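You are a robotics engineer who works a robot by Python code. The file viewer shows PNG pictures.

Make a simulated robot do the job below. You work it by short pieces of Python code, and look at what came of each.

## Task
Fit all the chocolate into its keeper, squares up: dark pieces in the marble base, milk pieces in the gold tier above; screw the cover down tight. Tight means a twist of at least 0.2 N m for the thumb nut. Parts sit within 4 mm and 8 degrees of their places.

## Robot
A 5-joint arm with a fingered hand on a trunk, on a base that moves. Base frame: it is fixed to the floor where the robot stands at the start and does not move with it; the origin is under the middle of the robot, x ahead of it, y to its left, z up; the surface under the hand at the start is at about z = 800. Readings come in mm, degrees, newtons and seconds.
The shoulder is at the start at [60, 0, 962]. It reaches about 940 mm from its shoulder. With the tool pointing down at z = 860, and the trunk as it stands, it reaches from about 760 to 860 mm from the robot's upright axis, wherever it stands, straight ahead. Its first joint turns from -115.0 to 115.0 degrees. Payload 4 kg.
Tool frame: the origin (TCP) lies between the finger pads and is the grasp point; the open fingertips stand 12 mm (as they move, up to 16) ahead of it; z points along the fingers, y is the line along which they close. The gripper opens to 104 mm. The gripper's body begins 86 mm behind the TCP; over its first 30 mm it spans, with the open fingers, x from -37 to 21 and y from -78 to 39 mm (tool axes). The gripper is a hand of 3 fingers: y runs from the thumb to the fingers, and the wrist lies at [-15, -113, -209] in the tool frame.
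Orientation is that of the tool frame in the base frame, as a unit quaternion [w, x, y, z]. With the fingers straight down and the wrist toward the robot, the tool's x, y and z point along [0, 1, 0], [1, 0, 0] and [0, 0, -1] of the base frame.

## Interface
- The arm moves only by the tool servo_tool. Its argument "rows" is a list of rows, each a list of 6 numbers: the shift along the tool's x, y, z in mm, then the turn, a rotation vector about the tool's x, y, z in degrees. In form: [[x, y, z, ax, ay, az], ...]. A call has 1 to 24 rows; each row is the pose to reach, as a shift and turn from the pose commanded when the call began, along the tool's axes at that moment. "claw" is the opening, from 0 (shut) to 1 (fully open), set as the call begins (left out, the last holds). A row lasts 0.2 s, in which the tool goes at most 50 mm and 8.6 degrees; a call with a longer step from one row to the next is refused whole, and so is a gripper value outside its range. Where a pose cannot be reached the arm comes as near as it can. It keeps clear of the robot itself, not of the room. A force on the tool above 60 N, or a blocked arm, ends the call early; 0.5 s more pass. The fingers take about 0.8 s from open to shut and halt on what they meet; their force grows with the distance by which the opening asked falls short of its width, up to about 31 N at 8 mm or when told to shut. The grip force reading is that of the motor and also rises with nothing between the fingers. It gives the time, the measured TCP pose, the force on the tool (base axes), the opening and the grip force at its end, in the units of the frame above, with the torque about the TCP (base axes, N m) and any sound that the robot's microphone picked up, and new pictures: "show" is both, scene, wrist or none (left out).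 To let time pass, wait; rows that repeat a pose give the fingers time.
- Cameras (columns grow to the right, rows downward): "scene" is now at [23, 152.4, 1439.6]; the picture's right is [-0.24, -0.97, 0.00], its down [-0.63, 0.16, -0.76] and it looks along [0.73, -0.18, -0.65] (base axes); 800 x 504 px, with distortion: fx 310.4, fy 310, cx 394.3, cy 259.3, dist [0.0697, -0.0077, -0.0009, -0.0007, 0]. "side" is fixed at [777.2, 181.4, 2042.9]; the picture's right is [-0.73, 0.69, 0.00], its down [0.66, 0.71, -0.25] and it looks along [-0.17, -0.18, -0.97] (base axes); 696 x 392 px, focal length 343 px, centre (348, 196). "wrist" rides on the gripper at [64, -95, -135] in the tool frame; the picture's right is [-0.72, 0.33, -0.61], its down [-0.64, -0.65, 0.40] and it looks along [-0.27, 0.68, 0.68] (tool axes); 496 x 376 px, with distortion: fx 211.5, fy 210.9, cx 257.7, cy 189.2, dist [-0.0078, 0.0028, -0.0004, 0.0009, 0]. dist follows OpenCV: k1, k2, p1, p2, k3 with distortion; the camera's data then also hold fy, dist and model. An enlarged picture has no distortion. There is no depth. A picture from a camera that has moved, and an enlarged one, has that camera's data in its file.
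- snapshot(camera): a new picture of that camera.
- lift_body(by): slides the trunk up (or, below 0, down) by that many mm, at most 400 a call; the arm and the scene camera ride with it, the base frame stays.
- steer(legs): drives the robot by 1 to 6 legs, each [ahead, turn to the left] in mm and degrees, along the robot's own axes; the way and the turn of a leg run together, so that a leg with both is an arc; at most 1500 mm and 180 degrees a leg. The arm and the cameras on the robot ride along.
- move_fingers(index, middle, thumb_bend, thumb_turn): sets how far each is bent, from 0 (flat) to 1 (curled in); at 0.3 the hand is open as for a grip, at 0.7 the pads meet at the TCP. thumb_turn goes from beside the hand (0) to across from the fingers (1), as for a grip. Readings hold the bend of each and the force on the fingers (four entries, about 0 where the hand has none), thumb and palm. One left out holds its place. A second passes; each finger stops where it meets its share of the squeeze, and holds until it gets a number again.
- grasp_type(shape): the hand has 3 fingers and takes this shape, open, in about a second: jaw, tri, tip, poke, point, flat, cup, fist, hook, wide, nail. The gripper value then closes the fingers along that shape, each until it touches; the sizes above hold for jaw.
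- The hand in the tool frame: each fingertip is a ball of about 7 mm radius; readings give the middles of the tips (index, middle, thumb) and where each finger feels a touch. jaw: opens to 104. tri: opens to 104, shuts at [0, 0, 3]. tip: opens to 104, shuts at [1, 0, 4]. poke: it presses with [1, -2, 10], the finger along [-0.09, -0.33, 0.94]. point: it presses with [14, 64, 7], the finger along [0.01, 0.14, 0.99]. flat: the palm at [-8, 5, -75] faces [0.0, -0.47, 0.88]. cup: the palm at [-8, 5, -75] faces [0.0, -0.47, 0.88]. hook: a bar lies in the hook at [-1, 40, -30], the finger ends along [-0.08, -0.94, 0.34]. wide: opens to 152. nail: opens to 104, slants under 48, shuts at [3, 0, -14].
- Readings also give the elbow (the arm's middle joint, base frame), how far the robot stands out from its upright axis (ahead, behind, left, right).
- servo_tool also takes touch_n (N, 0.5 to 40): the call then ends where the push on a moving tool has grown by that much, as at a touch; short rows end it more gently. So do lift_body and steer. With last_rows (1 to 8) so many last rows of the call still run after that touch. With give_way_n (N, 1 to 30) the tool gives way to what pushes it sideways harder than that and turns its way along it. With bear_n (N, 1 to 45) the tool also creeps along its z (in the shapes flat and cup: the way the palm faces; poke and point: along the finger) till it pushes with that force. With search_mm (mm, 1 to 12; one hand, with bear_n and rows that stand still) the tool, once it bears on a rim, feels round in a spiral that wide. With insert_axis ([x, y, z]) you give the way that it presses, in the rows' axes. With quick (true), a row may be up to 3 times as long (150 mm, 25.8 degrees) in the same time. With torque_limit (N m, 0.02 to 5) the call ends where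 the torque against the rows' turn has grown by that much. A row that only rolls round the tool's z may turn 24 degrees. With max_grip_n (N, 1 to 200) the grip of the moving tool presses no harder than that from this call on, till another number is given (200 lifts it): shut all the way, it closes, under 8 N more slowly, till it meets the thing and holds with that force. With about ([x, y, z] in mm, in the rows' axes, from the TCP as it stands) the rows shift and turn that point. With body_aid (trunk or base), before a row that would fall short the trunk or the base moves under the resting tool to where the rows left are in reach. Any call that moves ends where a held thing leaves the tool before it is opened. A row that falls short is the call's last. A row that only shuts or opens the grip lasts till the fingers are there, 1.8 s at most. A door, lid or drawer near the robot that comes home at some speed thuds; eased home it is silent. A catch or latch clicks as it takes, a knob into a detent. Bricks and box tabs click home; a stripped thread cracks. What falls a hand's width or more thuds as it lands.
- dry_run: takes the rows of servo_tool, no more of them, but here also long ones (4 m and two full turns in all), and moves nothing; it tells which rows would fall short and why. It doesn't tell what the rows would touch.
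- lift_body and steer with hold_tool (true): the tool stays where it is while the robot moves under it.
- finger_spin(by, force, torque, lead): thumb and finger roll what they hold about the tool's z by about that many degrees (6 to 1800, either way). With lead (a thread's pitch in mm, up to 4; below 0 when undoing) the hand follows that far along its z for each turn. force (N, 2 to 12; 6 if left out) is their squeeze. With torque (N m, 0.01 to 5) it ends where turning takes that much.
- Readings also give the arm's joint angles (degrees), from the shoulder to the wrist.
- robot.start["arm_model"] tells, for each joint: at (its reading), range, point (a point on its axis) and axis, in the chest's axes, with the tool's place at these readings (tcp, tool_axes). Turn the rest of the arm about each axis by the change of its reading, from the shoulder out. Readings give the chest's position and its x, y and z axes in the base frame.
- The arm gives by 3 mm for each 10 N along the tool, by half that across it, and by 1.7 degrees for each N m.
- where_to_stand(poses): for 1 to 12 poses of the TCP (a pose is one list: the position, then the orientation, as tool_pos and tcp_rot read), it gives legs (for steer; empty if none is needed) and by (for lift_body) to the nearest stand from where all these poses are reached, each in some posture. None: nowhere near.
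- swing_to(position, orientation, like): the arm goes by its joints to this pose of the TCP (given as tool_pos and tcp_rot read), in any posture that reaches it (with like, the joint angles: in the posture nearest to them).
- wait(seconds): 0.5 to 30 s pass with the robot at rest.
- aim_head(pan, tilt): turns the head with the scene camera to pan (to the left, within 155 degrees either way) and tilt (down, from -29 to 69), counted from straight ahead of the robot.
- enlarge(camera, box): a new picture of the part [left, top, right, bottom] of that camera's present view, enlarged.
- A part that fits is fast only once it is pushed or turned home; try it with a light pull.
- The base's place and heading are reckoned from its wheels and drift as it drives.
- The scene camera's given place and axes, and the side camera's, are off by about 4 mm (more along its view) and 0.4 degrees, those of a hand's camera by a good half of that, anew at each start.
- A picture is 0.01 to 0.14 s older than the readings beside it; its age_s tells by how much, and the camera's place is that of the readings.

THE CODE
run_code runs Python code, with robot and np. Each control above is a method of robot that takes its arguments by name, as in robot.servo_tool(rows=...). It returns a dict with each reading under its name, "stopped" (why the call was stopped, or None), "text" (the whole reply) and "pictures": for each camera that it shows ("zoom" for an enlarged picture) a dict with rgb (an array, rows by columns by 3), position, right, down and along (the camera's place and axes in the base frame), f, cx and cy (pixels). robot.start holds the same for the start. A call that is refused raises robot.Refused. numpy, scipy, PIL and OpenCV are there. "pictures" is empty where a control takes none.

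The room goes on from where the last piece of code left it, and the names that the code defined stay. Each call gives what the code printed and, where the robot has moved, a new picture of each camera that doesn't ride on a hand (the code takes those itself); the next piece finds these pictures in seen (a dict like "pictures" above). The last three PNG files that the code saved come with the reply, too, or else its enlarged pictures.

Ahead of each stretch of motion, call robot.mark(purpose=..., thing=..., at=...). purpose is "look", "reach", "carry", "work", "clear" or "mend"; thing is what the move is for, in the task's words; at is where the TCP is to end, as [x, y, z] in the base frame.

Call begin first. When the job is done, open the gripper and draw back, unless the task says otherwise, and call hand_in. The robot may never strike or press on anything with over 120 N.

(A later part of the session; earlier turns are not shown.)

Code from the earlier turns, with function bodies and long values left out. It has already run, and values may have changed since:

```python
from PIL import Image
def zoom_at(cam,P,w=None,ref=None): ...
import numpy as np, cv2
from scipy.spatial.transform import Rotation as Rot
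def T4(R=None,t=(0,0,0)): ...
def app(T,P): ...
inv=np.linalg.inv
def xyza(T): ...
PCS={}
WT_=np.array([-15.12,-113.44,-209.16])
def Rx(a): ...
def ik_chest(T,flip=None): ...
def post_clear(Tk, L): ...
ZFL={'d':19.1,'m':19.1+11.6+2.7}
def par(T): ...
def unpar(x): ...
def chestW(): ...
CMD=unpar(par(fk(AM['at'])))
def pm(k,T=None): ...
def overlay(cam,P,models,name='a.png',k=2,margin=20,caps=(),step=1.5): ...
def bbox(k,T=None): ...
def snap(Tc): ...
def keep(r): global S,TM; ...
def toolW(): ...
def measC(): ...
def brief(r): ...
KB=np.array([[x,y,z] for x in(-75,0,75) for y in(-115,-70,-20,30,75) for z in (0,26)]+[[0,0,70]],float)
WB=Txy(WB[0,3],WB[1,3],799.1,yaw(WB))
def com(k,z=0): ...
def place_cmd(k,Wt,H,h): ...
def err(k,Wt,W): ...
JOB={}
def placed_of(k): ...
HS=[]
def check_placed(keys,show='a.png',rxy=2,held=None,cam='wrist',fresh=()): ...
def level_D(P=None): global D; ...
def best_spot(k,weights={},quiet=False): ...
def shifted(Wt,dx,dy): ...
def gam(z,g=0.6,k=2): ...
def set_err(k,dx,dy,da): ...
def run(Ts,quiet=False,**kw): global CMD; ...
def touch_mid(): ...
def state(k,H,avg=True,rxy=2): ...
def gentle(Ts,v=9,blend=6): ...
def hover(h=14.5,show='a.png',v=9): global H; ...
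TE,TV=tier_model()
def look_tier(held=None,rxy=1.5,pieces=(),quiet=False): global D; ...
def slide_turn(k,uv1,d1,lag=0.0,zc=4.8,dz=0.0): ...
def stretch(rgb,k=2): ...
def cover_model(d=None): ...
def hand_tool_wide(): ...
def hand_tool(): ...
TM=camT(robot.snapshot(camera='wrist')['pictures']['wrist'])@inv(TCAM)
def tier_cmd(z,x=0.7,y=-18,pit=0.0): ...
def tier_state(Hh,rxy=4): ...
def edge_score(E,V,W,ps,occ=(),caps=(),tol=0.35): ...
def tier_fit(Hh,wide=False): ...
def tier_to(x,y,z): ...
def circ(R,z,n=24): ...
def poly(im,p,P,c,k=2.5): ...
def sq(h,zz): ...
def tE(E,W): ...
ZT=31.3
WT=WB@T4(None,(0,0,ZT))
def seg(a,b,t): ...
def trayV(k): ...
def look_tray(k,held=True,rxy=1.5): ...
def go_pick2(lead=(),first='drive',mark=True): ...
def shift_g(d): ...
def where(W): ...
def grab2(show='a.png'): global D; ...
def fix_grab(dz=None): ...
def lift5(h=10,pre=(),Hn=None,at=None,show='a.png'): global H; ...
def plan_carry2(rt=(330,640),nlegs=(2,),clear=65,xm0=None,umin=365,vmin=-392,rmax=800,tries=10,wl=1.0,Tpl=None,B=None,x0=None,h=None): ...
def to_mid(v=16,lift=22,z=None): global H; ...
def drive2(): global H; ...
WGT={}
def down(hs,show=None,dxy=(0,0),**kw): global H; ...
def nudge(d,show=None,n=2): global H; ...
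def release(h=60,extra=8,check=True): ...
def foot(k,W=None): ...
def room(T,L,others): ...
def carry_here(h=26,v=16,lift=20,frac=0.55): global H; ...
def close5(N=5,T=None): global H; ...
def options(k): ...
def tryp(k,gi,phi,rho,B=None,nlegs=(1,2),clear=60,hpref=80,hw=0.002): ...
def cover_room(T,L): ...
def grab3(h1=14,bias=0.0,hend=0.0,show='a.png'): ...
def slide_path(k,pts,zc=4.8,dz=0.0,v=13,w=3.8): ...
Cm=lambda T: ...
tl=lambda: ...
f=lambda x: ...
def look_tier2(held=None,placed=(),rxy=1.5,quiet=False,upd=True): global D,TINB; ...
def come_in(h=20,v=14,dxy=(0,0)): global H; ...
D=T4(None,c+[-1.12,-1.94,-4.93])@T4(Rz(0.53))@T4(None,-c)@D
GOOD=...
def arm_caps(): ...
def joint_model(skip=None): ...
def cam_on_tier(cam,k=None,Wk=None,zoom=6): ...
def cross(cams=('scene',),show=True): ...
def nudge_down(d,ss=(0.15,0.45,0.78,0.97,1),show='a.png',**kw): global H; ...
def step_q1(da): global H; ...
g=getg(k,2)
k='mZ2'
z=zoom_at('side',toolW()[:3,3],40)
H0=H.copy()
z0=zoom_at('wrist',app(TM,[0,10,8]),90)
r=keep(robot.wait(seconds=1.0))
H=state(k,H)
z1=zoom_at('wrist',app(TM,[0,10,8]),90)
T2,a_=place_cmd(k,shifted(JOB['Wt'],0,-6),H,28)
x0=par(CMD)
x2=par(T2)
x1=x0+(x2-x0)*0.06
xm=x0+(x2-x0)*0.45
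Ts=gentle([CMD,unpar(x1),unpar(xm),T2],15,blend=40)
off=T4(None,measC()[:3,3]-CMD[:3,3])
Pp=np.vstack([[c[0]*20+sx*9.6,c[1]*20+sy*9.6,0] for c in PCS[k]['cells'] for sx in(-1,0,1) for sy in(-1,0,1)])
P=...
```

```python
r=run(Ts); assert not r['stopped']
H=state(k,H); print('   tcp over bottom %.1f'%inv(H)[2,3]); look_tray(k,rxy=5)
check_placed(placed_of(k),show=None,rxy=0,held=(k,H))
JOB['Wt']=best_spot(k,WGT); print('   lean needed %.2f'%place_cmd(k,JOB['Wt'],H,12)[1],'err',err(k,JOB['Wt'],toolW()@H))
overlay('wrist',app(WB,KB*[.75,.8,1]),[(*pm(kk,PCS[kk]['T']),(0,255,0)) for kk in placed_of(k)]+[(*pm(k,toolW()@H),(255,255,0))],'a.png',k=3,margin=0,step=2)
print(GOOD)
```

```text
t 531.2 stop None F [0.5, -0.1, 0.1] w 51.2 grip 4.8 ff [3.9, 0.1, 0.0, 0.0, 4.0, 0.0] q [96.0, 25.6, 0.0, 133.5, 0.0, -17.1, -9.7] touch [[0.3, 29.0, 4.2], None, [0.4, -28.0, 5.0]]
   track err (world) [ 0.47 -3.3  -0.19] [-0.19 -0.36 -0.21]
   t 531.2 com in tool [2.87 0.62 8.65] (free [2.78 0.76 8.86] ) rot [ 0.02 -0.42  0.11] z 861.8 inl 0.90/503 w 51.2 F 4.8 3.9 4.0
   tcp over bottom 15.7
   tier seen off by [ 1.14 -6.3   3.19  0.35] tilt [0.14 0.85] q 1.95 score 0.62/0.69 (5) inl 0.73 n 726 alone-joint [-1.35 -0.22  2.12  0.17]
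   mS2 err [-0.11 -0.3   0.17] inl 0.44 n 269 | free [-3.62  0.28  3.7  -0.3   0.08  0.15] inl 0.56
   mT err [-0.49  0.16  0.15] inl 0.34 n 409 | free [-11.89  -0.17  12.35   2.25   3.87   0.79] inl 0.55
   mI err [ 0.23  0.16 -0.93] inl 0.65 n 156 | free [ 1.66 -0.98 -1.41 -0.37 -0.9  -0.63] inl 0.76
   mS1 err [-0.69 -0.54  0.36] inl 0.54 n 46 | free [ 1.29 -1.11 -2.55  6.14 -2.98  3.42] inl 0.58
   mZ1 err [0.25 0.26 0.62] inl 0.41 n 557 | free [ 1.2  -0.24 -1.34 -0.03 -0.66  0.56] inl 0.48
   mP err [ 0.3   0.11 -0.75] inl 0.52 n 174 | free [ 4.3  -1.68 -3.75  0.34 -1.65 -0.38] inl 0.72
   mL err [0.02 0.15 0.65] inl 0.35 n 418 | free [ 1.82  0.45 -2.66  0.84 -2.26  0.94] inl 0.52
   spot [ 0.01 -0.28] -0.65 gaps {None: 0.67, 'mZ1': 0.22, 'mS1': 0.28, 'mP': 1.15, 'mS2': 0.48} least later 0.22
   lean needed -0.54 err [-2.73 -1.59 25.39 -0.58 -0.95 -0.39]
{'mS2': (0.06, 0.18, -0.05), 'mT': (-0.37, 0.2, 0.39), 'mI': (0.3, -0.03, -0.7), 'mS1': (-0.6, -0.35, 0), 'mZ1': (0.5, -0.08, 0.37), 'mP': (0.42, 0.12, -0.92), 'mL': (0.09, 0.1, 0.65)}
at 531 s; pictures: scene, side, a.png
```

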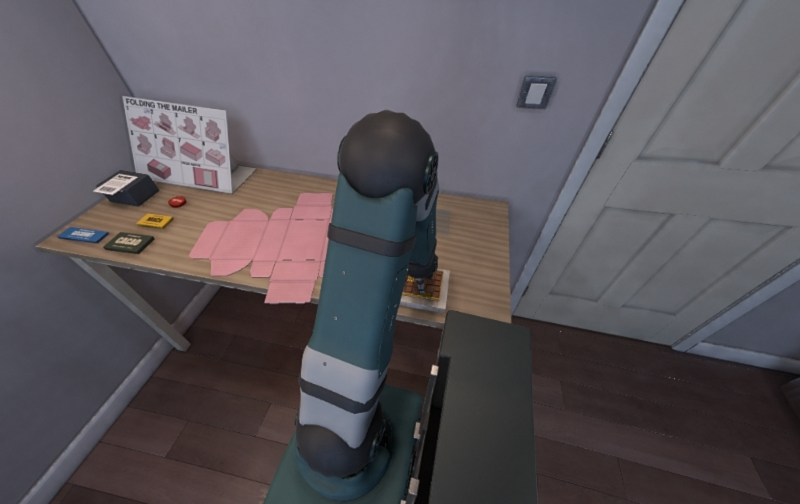

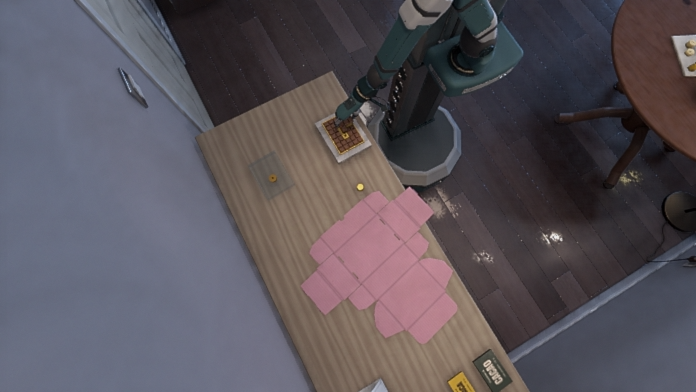

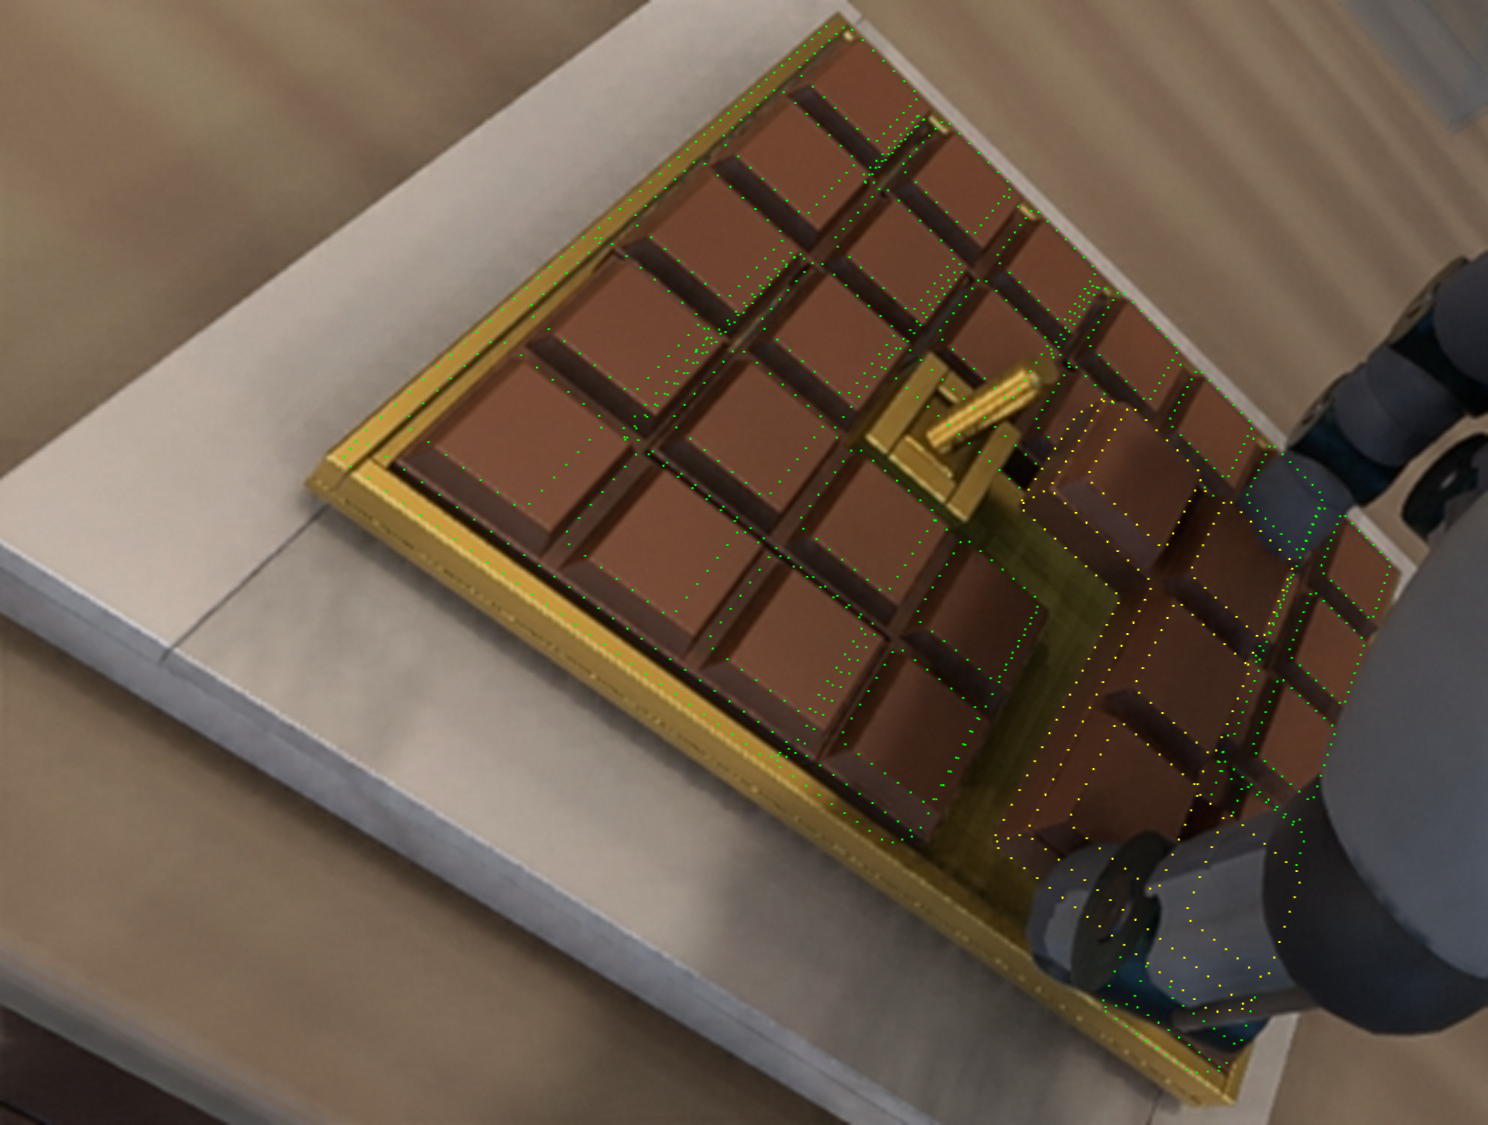

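```python
for kk,v in GOOD.items(): set_err(kk,*v)
D0_=D.copy(); 
for i in range(2): look_tray(k,rxy=5)
check_placed(placed_of(k),show=None,rxy=0,held=(k,H))
JOB['Wt']=best_spot(k,WGT); print('   lean needed %.2f'%place_cmd(k,JOB['Wt'],H,12)[1],'err',err(k,JOB['Wt'],toolW()@H))
overlay('wrist',app(WB,KB*[.75,.8,1]),[(*pm(kk,PCS[kk]['T']),(0,255,0)) for kk in placed_of(k)]+[(*pm(k,toolW()@H),(255,255,0))],'a.png',k=3,margin=0,step=2)
```

```text
tier seen off by [ 0.46 -3.01 -1.05  0.01] tilt [0.18 0.35] q 1.86 score 0.95/0.71 (1) inl 0.68 n 736 alone-joint [-1.17  0.    1.7   0.24]
   tier seen off by [ 0.19 -0.14 -0.03  0.  ] tilt [0.19 0.35] q 1.92 score 0.96/0.70 (1) inl 0.70 n 737 alone-joint [-1.22 -0.01  1.75  0.24]
   mS2 err [ 0.04  0.19 -0.02] inl 0.79 n 256 | free [ 0.29  0.21  0.04  0.09 -0.96  0.17] inl 0.82
   mT err [-0.3   0.16  0.32] inl 0.81 n 406 | free [-0.05  0.15 -0.15 -0.02 -0.4   0.31] inl 0.82
   mI err [ 0.43  0.01 -0.85] inl 0.91 n 150 | free [ 1.47 -0.76 -1.04 -0.07 -0.71 -0.39] inl 0.96
   mS1 err [-0.43 -0.24 -0.52] inl 0.74 n 57 | free [ 0.11 -1.05 -1.1  -0.51 -0.31 -0.53] inl 0.86
   mZ1 err [ 0.45 -0.13  0.51] inl 0.78 n 566 | free [ 0.45 -0.12  0.03  0.11 -0.08  0.62] inl 0.76
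   mP err [ 0.46  0.17 -0.7 ] inl 0.97 n 172 | free [ 0.14  0.34  0.32  0.1  -0.19 -0.65] inl 0.98
   mL err [0.11 0.26 0.57] inl 0.56 n 415 | free [-0.23  0.22  0.61 -1.32  0.25 -0.01] inl 0.64
   spot [ 0.02 -0.31] -0.63 gaps {None: 0.69, 'mZ1': 0.21, 'mS1': 0.27, 'mP': 1.23, 'mS2': 0.48} least later 0.21
   lean needed -0.91 err [-3.21  1.22 26.68 -0.63 -0.46 -0.42]
at 531 s; pictures: a.png
```

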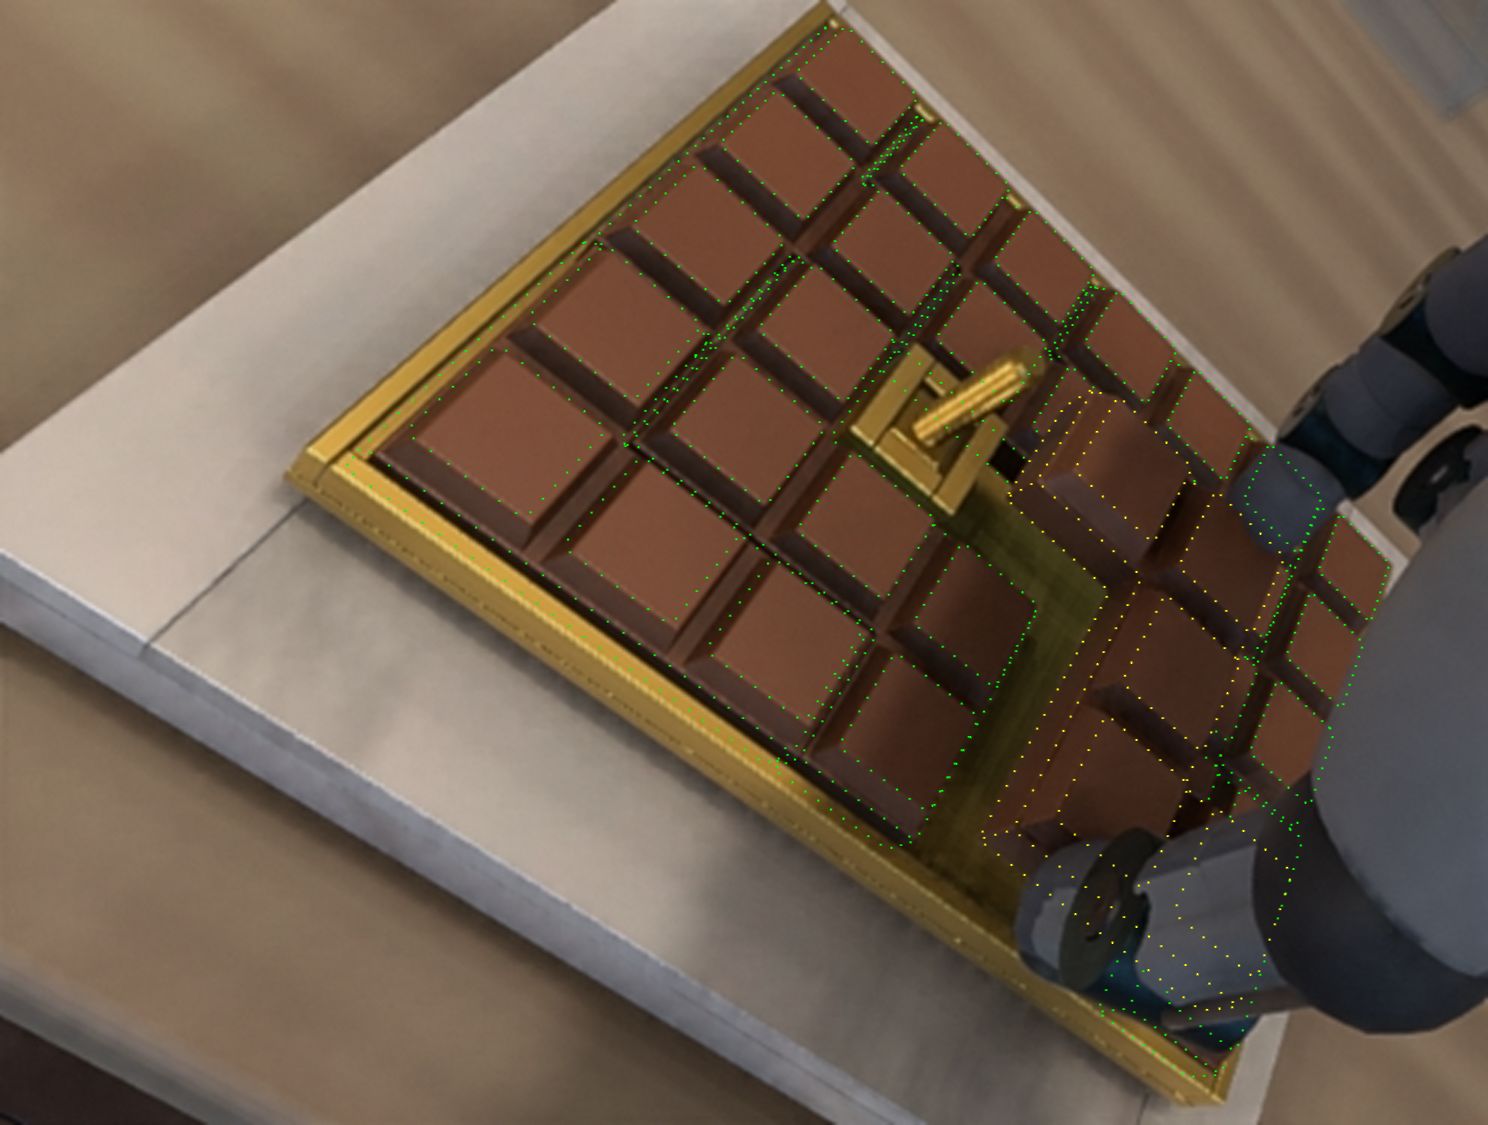

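```python
hover(h=14.2,v=7); W=cross(('scene',))
```

```text
t 532.2 stop None F [0.9, -0.2, -0.4] w 51.2 grip 4.7 ff [3.8, 0.1, 0.0, 0.0, 3.9, 0.0] q [96.0, 28.0, 0.0, 132.3, 0.0, -17.7, -10.2] touch [[-0.1, 29.1, 4.8], None, [0.5, -28.0, 5.8]]
   track err (world) [ 0.77 -4.15 -1.39] [-0.11 -0.3  -0.01]
   t 532.2 com in tool [2.74 0.75 8.85] (free [2.69 0.86 9.  ] ) rot [0.02 0.44 0.33] z 845.8 inl 0.91/502 w 51.2 F 4.7 3.8 3.9
   tier seen off by [ 0.4  -1.12 -1.45 -0.17] tilt [0.24 0.36] q 1.66 score 0.94/0.81 (1) inl 0.73 n 682 alone-joint [-0.5   0.12 -0.35  0.19]
   err [ 0.25  0.03 14.29 -0.66  0.15  0.13] tcp over bottom 15.9
   scene off [-4.95  3.88  5.    1.02] q 2.02 med 0.15 n 409
     alone [ 0.33 -0.16  0.08] n 26 med 0.01
   both [ 0.49 -0.12 13.98 -0.63  0.03  0.3 ] was [ 0.25  0.03 14.29 -0.66  0.15  0.13]
at 532 s; pictures: scene, side, a.png, b.png
```

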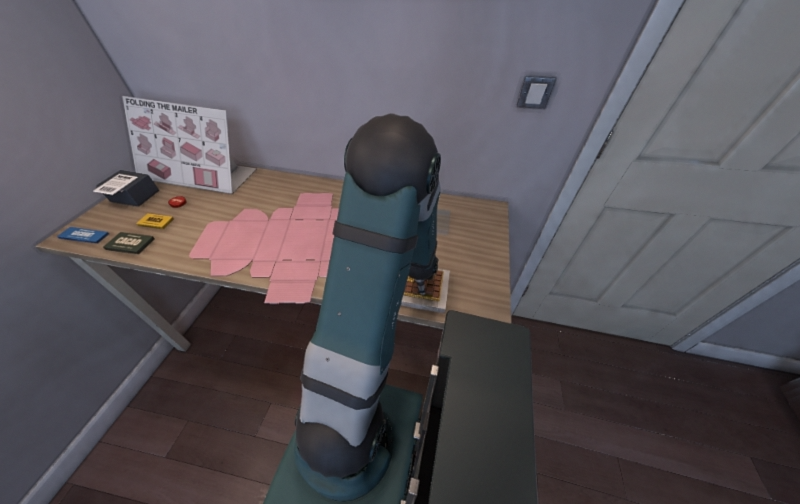

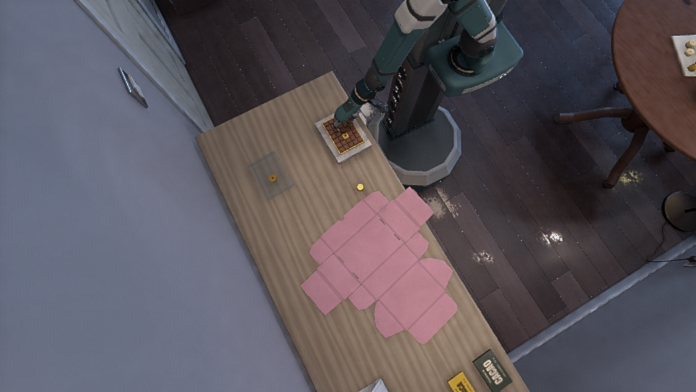

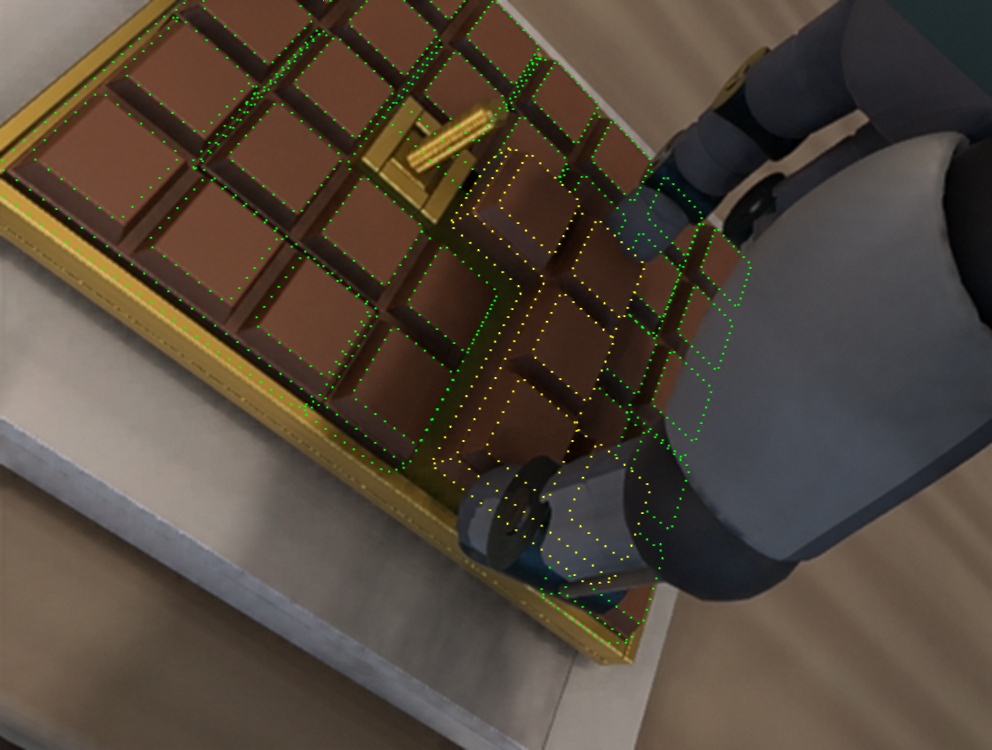

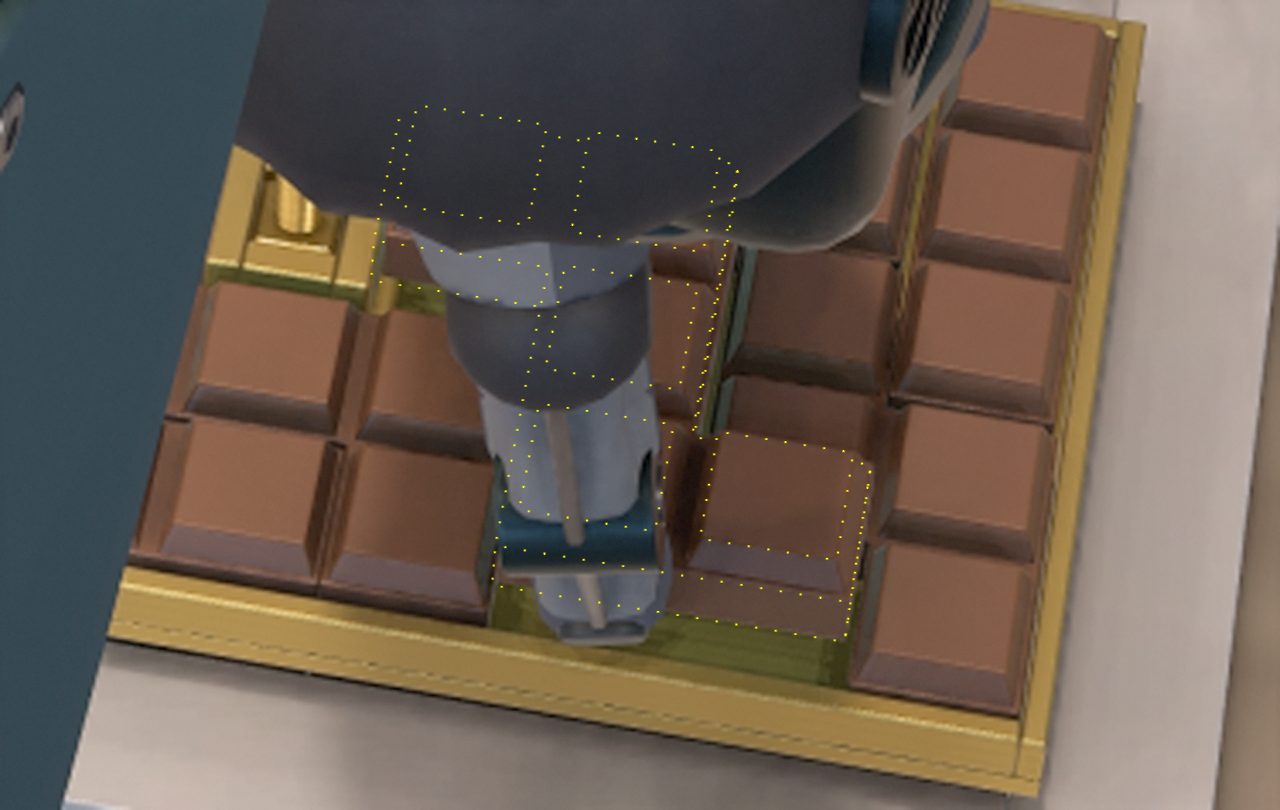

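```python
e=nudge_down([-0.35,0.08,-5.2]); print(inv(H)[2,3]); W=cross(('scene',))
```

```text
t 533.3 stop None F [-0.1, -0.3, 0.4] w 51.2 grip 4.9 ff [3.8, 0.0, 0.0, 0.0, 3.9, 0.0] q [96.0, 28.8, 0.0, 132.2, 0.0, -18.4, -10.2] touch [[-0.7, 28.8, 4.8], None, [-0.5, -29.1, 7.2]]
   track err (world) [ 0.3  -3.25  0.11] [-0.23 -0.43 -0.12]
   t 533.3 com in tool [2.72 0.78 8.92] (free [2.6  1.   9.22] ) rot [0.05 0.3  0.14] z 843.5 inl 0.90/502 w 51.2 F 4.9 3.8 3.9
   tier seen off by [-0.34  0.87  0.96  0.13] tilt [0.09 0.23] q 1.71 score 0.93/0.79 (1) inl 0.74 n 645 alone-joint [-0.55  0.1  -0.28  0.17]
   err [ 0.03 -0.1   9.39 -0.5   0.13  0.22]
16.070873401336254
   scene off [-4.62  2.88  4.25  0.91] q 2.07 med 0.15 n 369
     alone [ 0.09 -0.26  0.42] n 17 med 0.03
   both [ 0.2  -0.23  9.24 -0.66  0.    0.3 ] was [ 0.03 -0.1   9.39 -0.5   0.13  0.22]
at 533 s; pictures: scene, side, a.png, b.png
```

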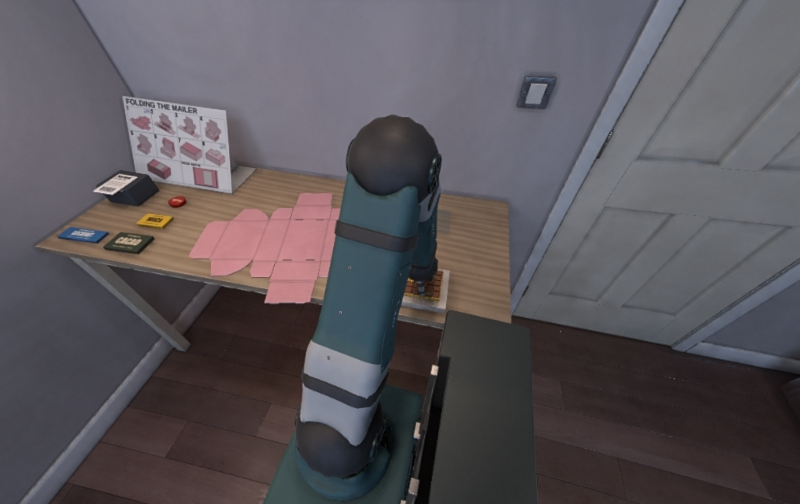

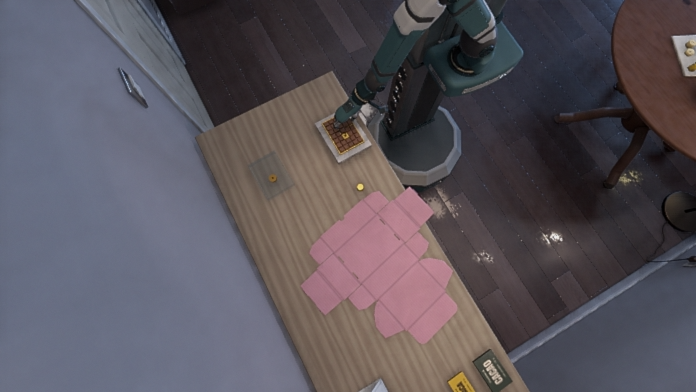

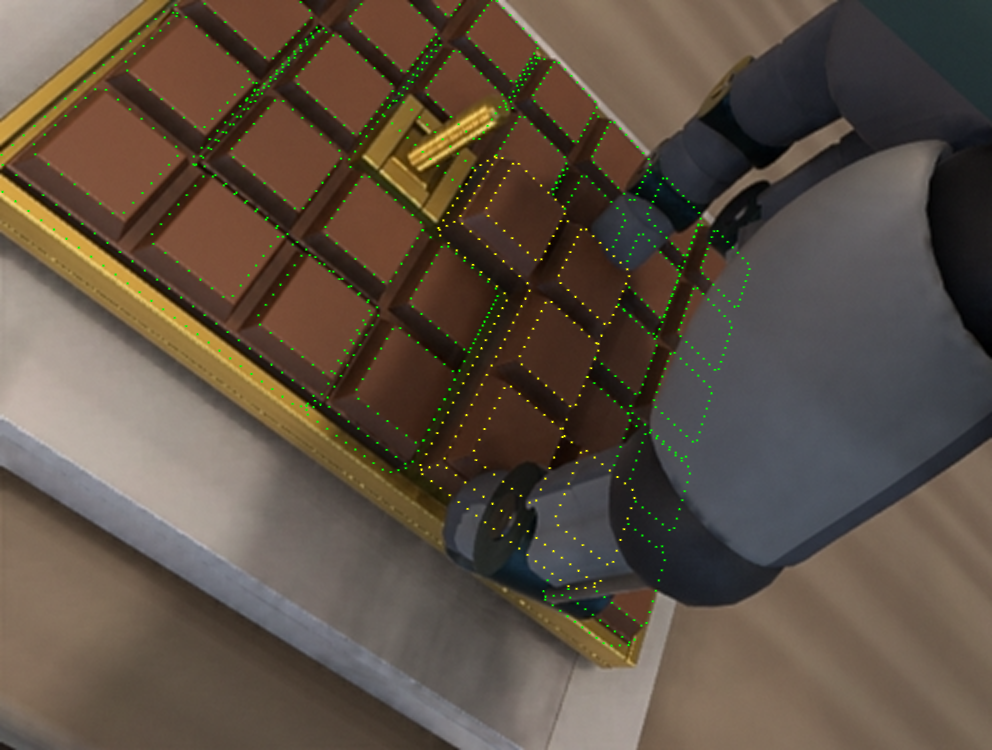

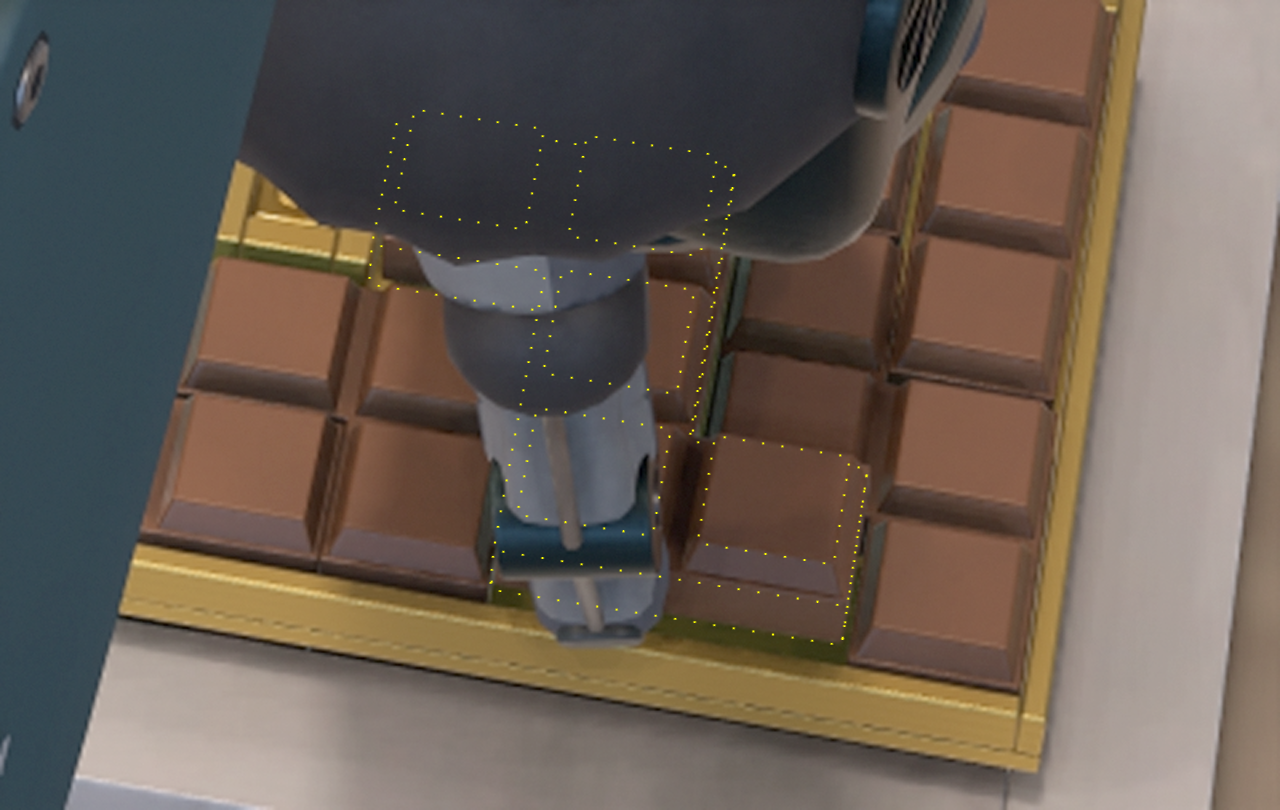

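```python
e=nudge_down([-0.08,0.1,-2.1],ss=(0.35,0.8,1)); print(inv(H)[2,3]); W=cross(('scene',))
```

```text
t 534.1 stop None F [-0.3, 0.0, 2.8] w 51.2 grip 4.7 ff [7.2, 0.0, 0.1, 0.0, 4.1, 0.1] q [95.9, 29.0, 0.0, 132.3, 0.0, -18.9, -10.2] touch [[2.2, 31.7, 8.2], None, [0.6, -28.0, 6.4]]
   track err (world) [ 0.95 -3.98  1.64] [-0.29 -0.34 -0.04]
   t 534.1 com in tool [2.63 0.83 8.93] (free [2.5  1.1  9.29] ) rot [ 0.11 -0.07 -0.2 ] z 842.0 inl 0.90/501 w 51.2 F 4.7 7.2 4.1
   tier seen off by [ 0.65 -1.26  0.62 -0.03] tilt [0.18 0.26] q 1.74 score 0.96/0.97 (1) inl 0.55 n 644 alone-joint [ 0.09  0.09 -0.05  0.07]
   err [-0.08  0.46  8.31 -0.48 -0.07  0.11]
16.132595595528567
   scene off [-3.09  4.14  2.54  0.11] q 2.21 med 0.06 n 347
     alone [-0.4  -0.34  0.77] n 32 med 0.02
   both [-0.02  0.36  8.25 -0.8  -0.12 -0.09] was [-0.08  0.46  8.31 -0.48 -0.07  0.11]
at 534 s; pictures: scene, side, a.png, b.png
```

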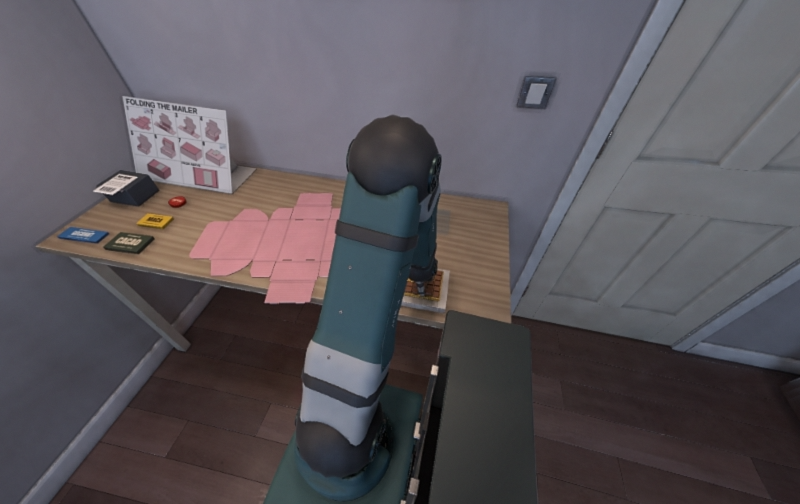

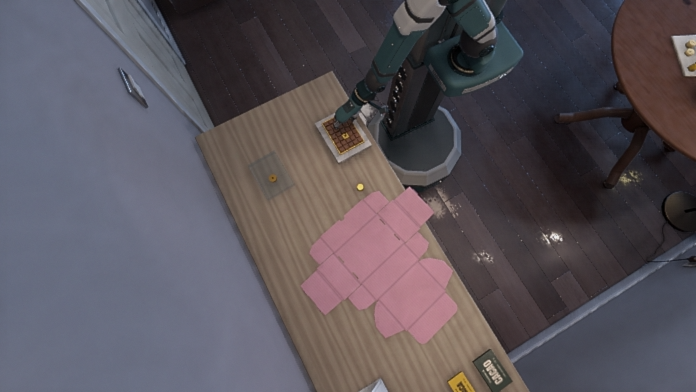

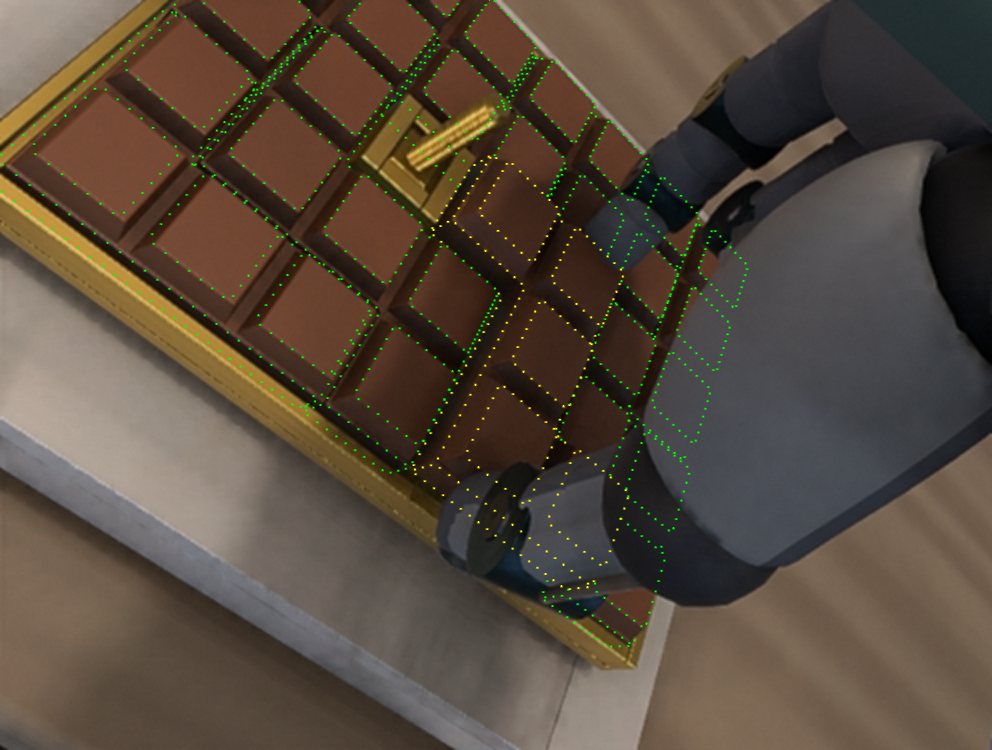

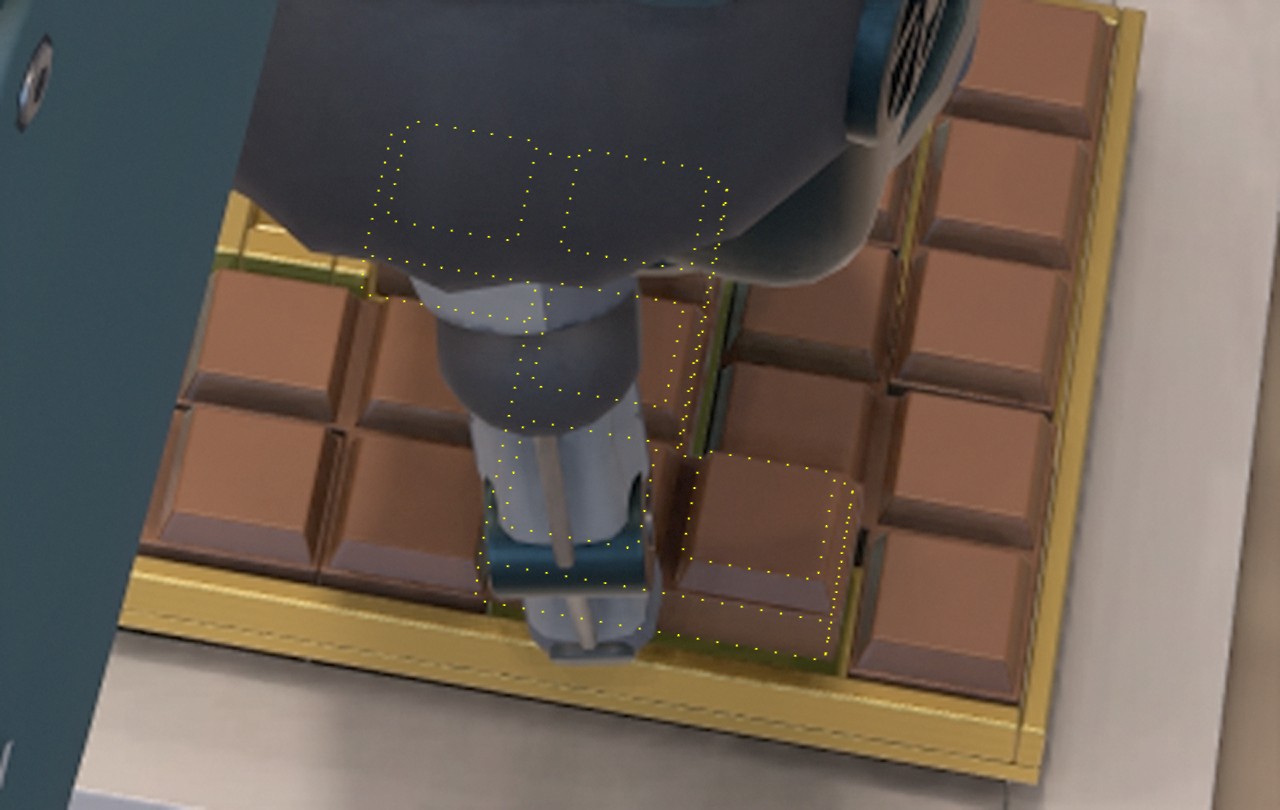

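```python
print(ZFL,ZT); 
for n_,d_ in TV: print(np.round(d_,2))
Tk=inv(WT)@toolW(); print('tips in tier',[app(Tk,t).round(1) for t in S['fingertips']],'touch',app(Tk,S['touch'][0]).round(1))
print('piece in tier',xyza(inv(WT)@toolW()@H))
```

```text
{'d': 18.9, 'm': 34.04} 31.3
[53.37 53.37 53.35 93.35  2.74  0.  ]
[ 53.37 -50.69  53.35  93.35   9.29   0.  ]
[-50.69  53.37  53.35  93.35   9.29   0.  ]
[ 53.37  53.37  53.35 -50.56   9.29   0.  ]
[ 53.37  53.37 -90.56  93.35   9.29   0.  ]
[ 9.3   9.36  9.31  9.34 14.32  0.  ]
tips in tier [array([ 12.2, -42.4,  22.8]), array([-24.5, -43.4,  85. ]), array([-53.6, -41.3,  23.7])] touch [ 10.8 -40.8  19. ]
piece in tier [-40.24 -59.66  11.19 -90.52]
at 534 s; pictures: none, as the robot has not moved
```

```python
pv=app(CMD@inv(toolW())@WT,[13,-42,14.4]); Wc=app(CMD,WT_); az=np.arctan2(Wc[1],Wc[0]-60); axp=np.array([-np.sin(az),np.cos(az),0])
def tip_cmd(T0,d,dz=0): return snap(T4(None,pv+[0,0,dz])@T4(Rot.from_rotvec(axp*d,degrees=True).as_matrix())@T4(None,-pv)@T0)
off=toolW()@inv(CMD)
for d in(-3.5,): 
    T=tip_cmd(CMD,d); Wn=toolW()@inv(CMD)@T@H; print(err(k,JOB['Wt'],Wn),ik_chest(T)[0]-ik_chest(CMD)[0])
assert err(k,JOB['Wt'],Wn)[2]<7.5
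Ts=[tip_cmd(CMD,-3.5*s,0.3*min(1,3*s)) for s in (0.15,0.42,0.72,0.93,1)]
r=run(Ts); H=state(k,H); look_tray(k); print(err(k,JOB['Wt'],toolW()@H),inv(H)[2,3])
overlay('wrist',bbox(k,JOB['Wt']),[(*pm(kk,PCS[kk]['T']),(0,255,0)) for kk in placed_of(k)]+[(*pm(k,toolW()@H),(255,255,0))],'a.png',k=2,margin=35,step=2); W=cross(('scene',))
```

```text
[ 0.18  0.41  6.3  -1.02 -3.54  0.12] [-0.    0.64  0.    2.25  0.   -6.4  -0.  ]
  t 535.4 stop None F [-0.5, -0.2, 2.4] w 50.8 grip 4.8 ff [5.8, 0.0, 0.0, 0.0, 3.9, 0.0] q [96.0, 29.7, 0.0, 134.4, 0.0, -25.1, -10.1] touch [[1.0, 30.0, 7.2], None, [0.8, -28.1, 6.4]]
   track err (world) [ 0.45 -2.93  0.95] [-0.21 -0.35 -0.01]
   t 535.4 com in tool [2.58 1.03 9.29] (free [2.45 1.24 9.56] ) rot [ 0.15 -0.57 -0.23] z 838.7 inl 0.75/500 w 50.8 F 4.8 5.8 3.9
   tier seen off by [-0.33  1.04 -0.41  0.01] tilt [0.08 0.12] q 1.83 score 0.93/0.76 (1) inl 0.69 n 638 alone-joint [-1.06  0.05 -0.01  0.13]
[ 0.28  0.14  6.12 -1.21 -3.39 -0.08] 16.31550551262864
   scene off [-1.63  2.57  1.28  0.13] q 3.10 med 0.03 n 191
     hidden
   both [ 0.19  0.18  6.19 -1.62 -3.19 -0.34] was [ 0.28  0.14  6.12 -1.21 -3.39 -0.08]
at 535 s; pictures: scene, side, a.png, b.png
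```

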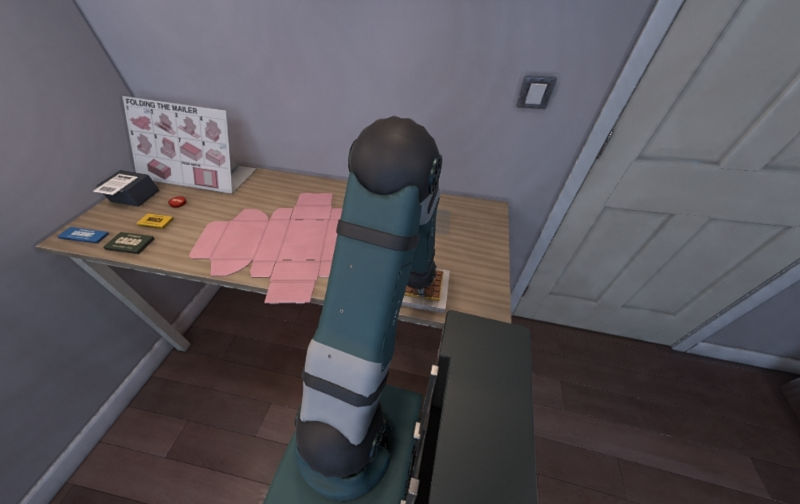

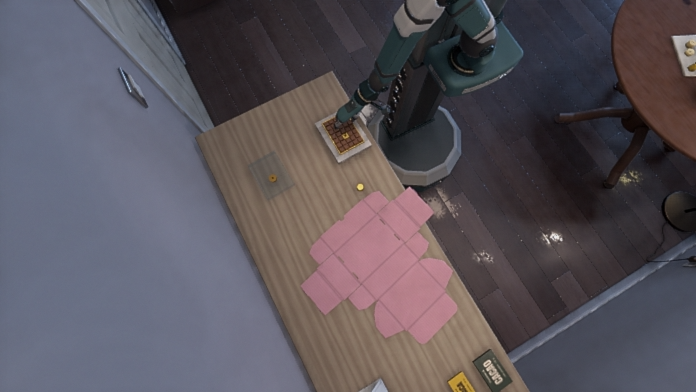

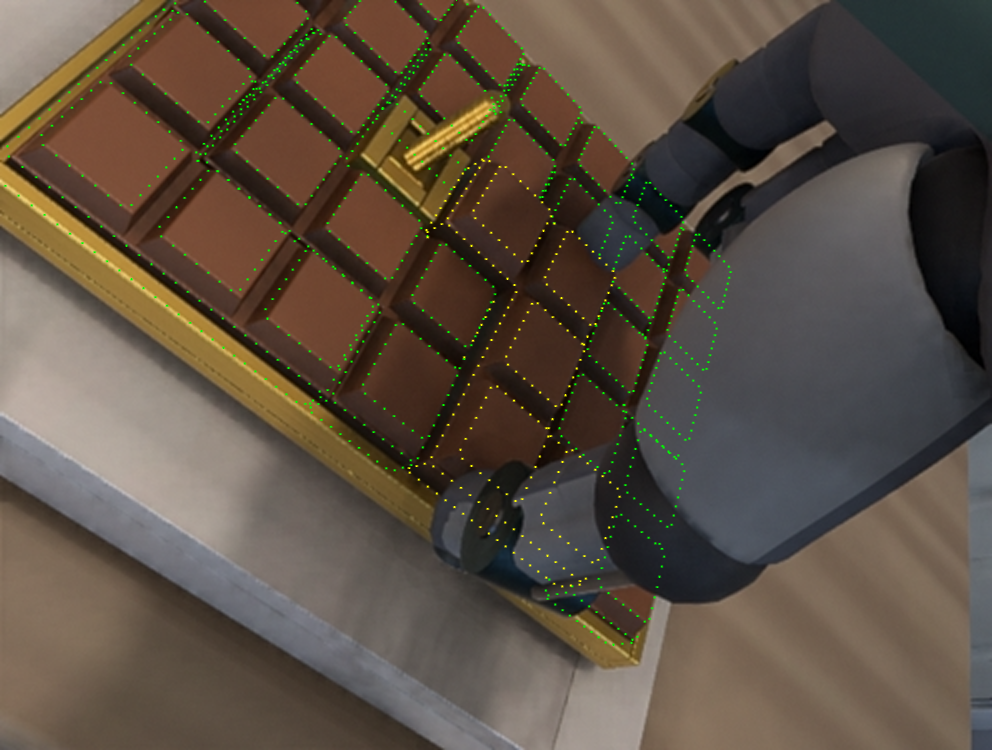

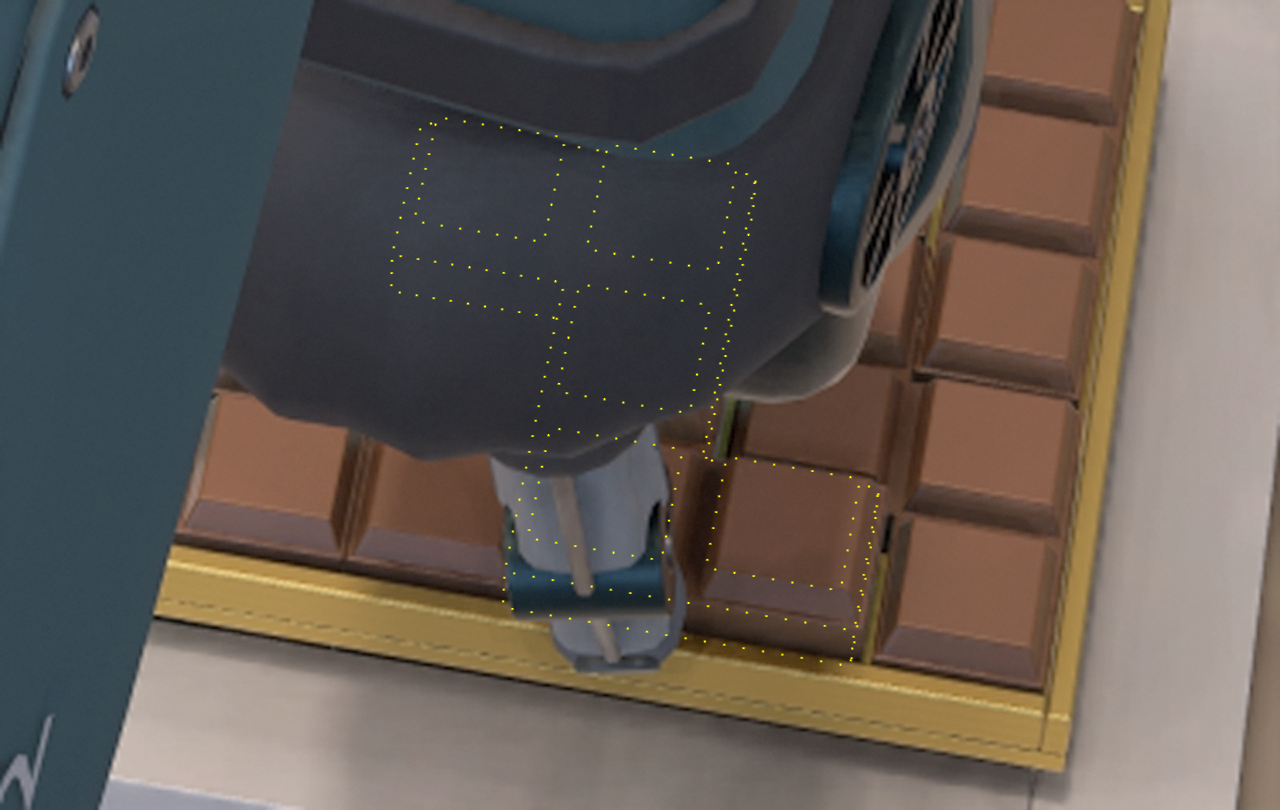

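```python
release(h=52,extra=6)
z=zoom_at('scene',app(inv(D),app(WT,[0,-20,10])),70); Image.fromarray(gam(z,0.7)).save('b.png')
```

```text
t 537.8 stop None F [0.5, 0.1, 0.1] w 63.1 grip 0.1 ff [0.0, 0.0, 0.0, 0.1, 0.0, 0.0] q [95.9, 20.5, 0.0, 135.3, 0.0, -16.7, -10.1] touch None
   track err (world) [ 0.97 -4.24 -0.47] [-0.11 -0.27  0.01]
   tier seen off by [ 1.09 -1.67 -0.22  0.02] tilt [0.23 0.24] q 1.80 score 0.97/0.98 (1) inl 0.65 n 992 alone-joint [ 0.1   0.04 -0.12  0.02]
   mS2 err [0.13 0.12 0.17] inl 0.69 n 327 | free [ 0.52  0.2   0.37  0.13 -1.67  0.36] inl 0.77
   mT err [-0.37  0.09  0.27] inl 0.76 n 407 | free [-0.07  0.05 -0.27 -0.17 -0.35  0.25] inl 0.82
   mI err [ 0.27 -0.11 -0.95] inl 0.74 n 259 | free [ 3.17 -2.44 -3.11 -1.46 -1.79  0.16] inl 0.79
   mS1 err [-0.52 -0.29 -0.2 ] inl 0.80 n 211 | free [-0.53 -0.33  0.02 -0.21  0.   -0.27] inl 0.81
   mZ1 err [ 0.42 -0.14  0.41] inl 0.77 n 551 | free [ 0.58 -0.16 -0.22  0.14 -0.23  0.51] inl 0.75
   mP err [ 0.43  0.09 -0.85] inl 0.71 n 385 | free [ 0.43  0.27  0.45 -0.06 -1.16 -0.39] inl 0.76
   mL err [0.11 0.28 0.61] inl 0.54 n 417 | free [-0.32  0.27  0.53 -1.96  0.82 -0.23] inl 0.65
   mZ2 err [ 0.28 -0.61 -1.14] inl 0.94 n 422 | free [ 0.36 -0.69 -0.02 -0.35 -0.36 -1.1 ] inl 0.94
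at 538 s; pictures: scene, side, a.png, b.png
```

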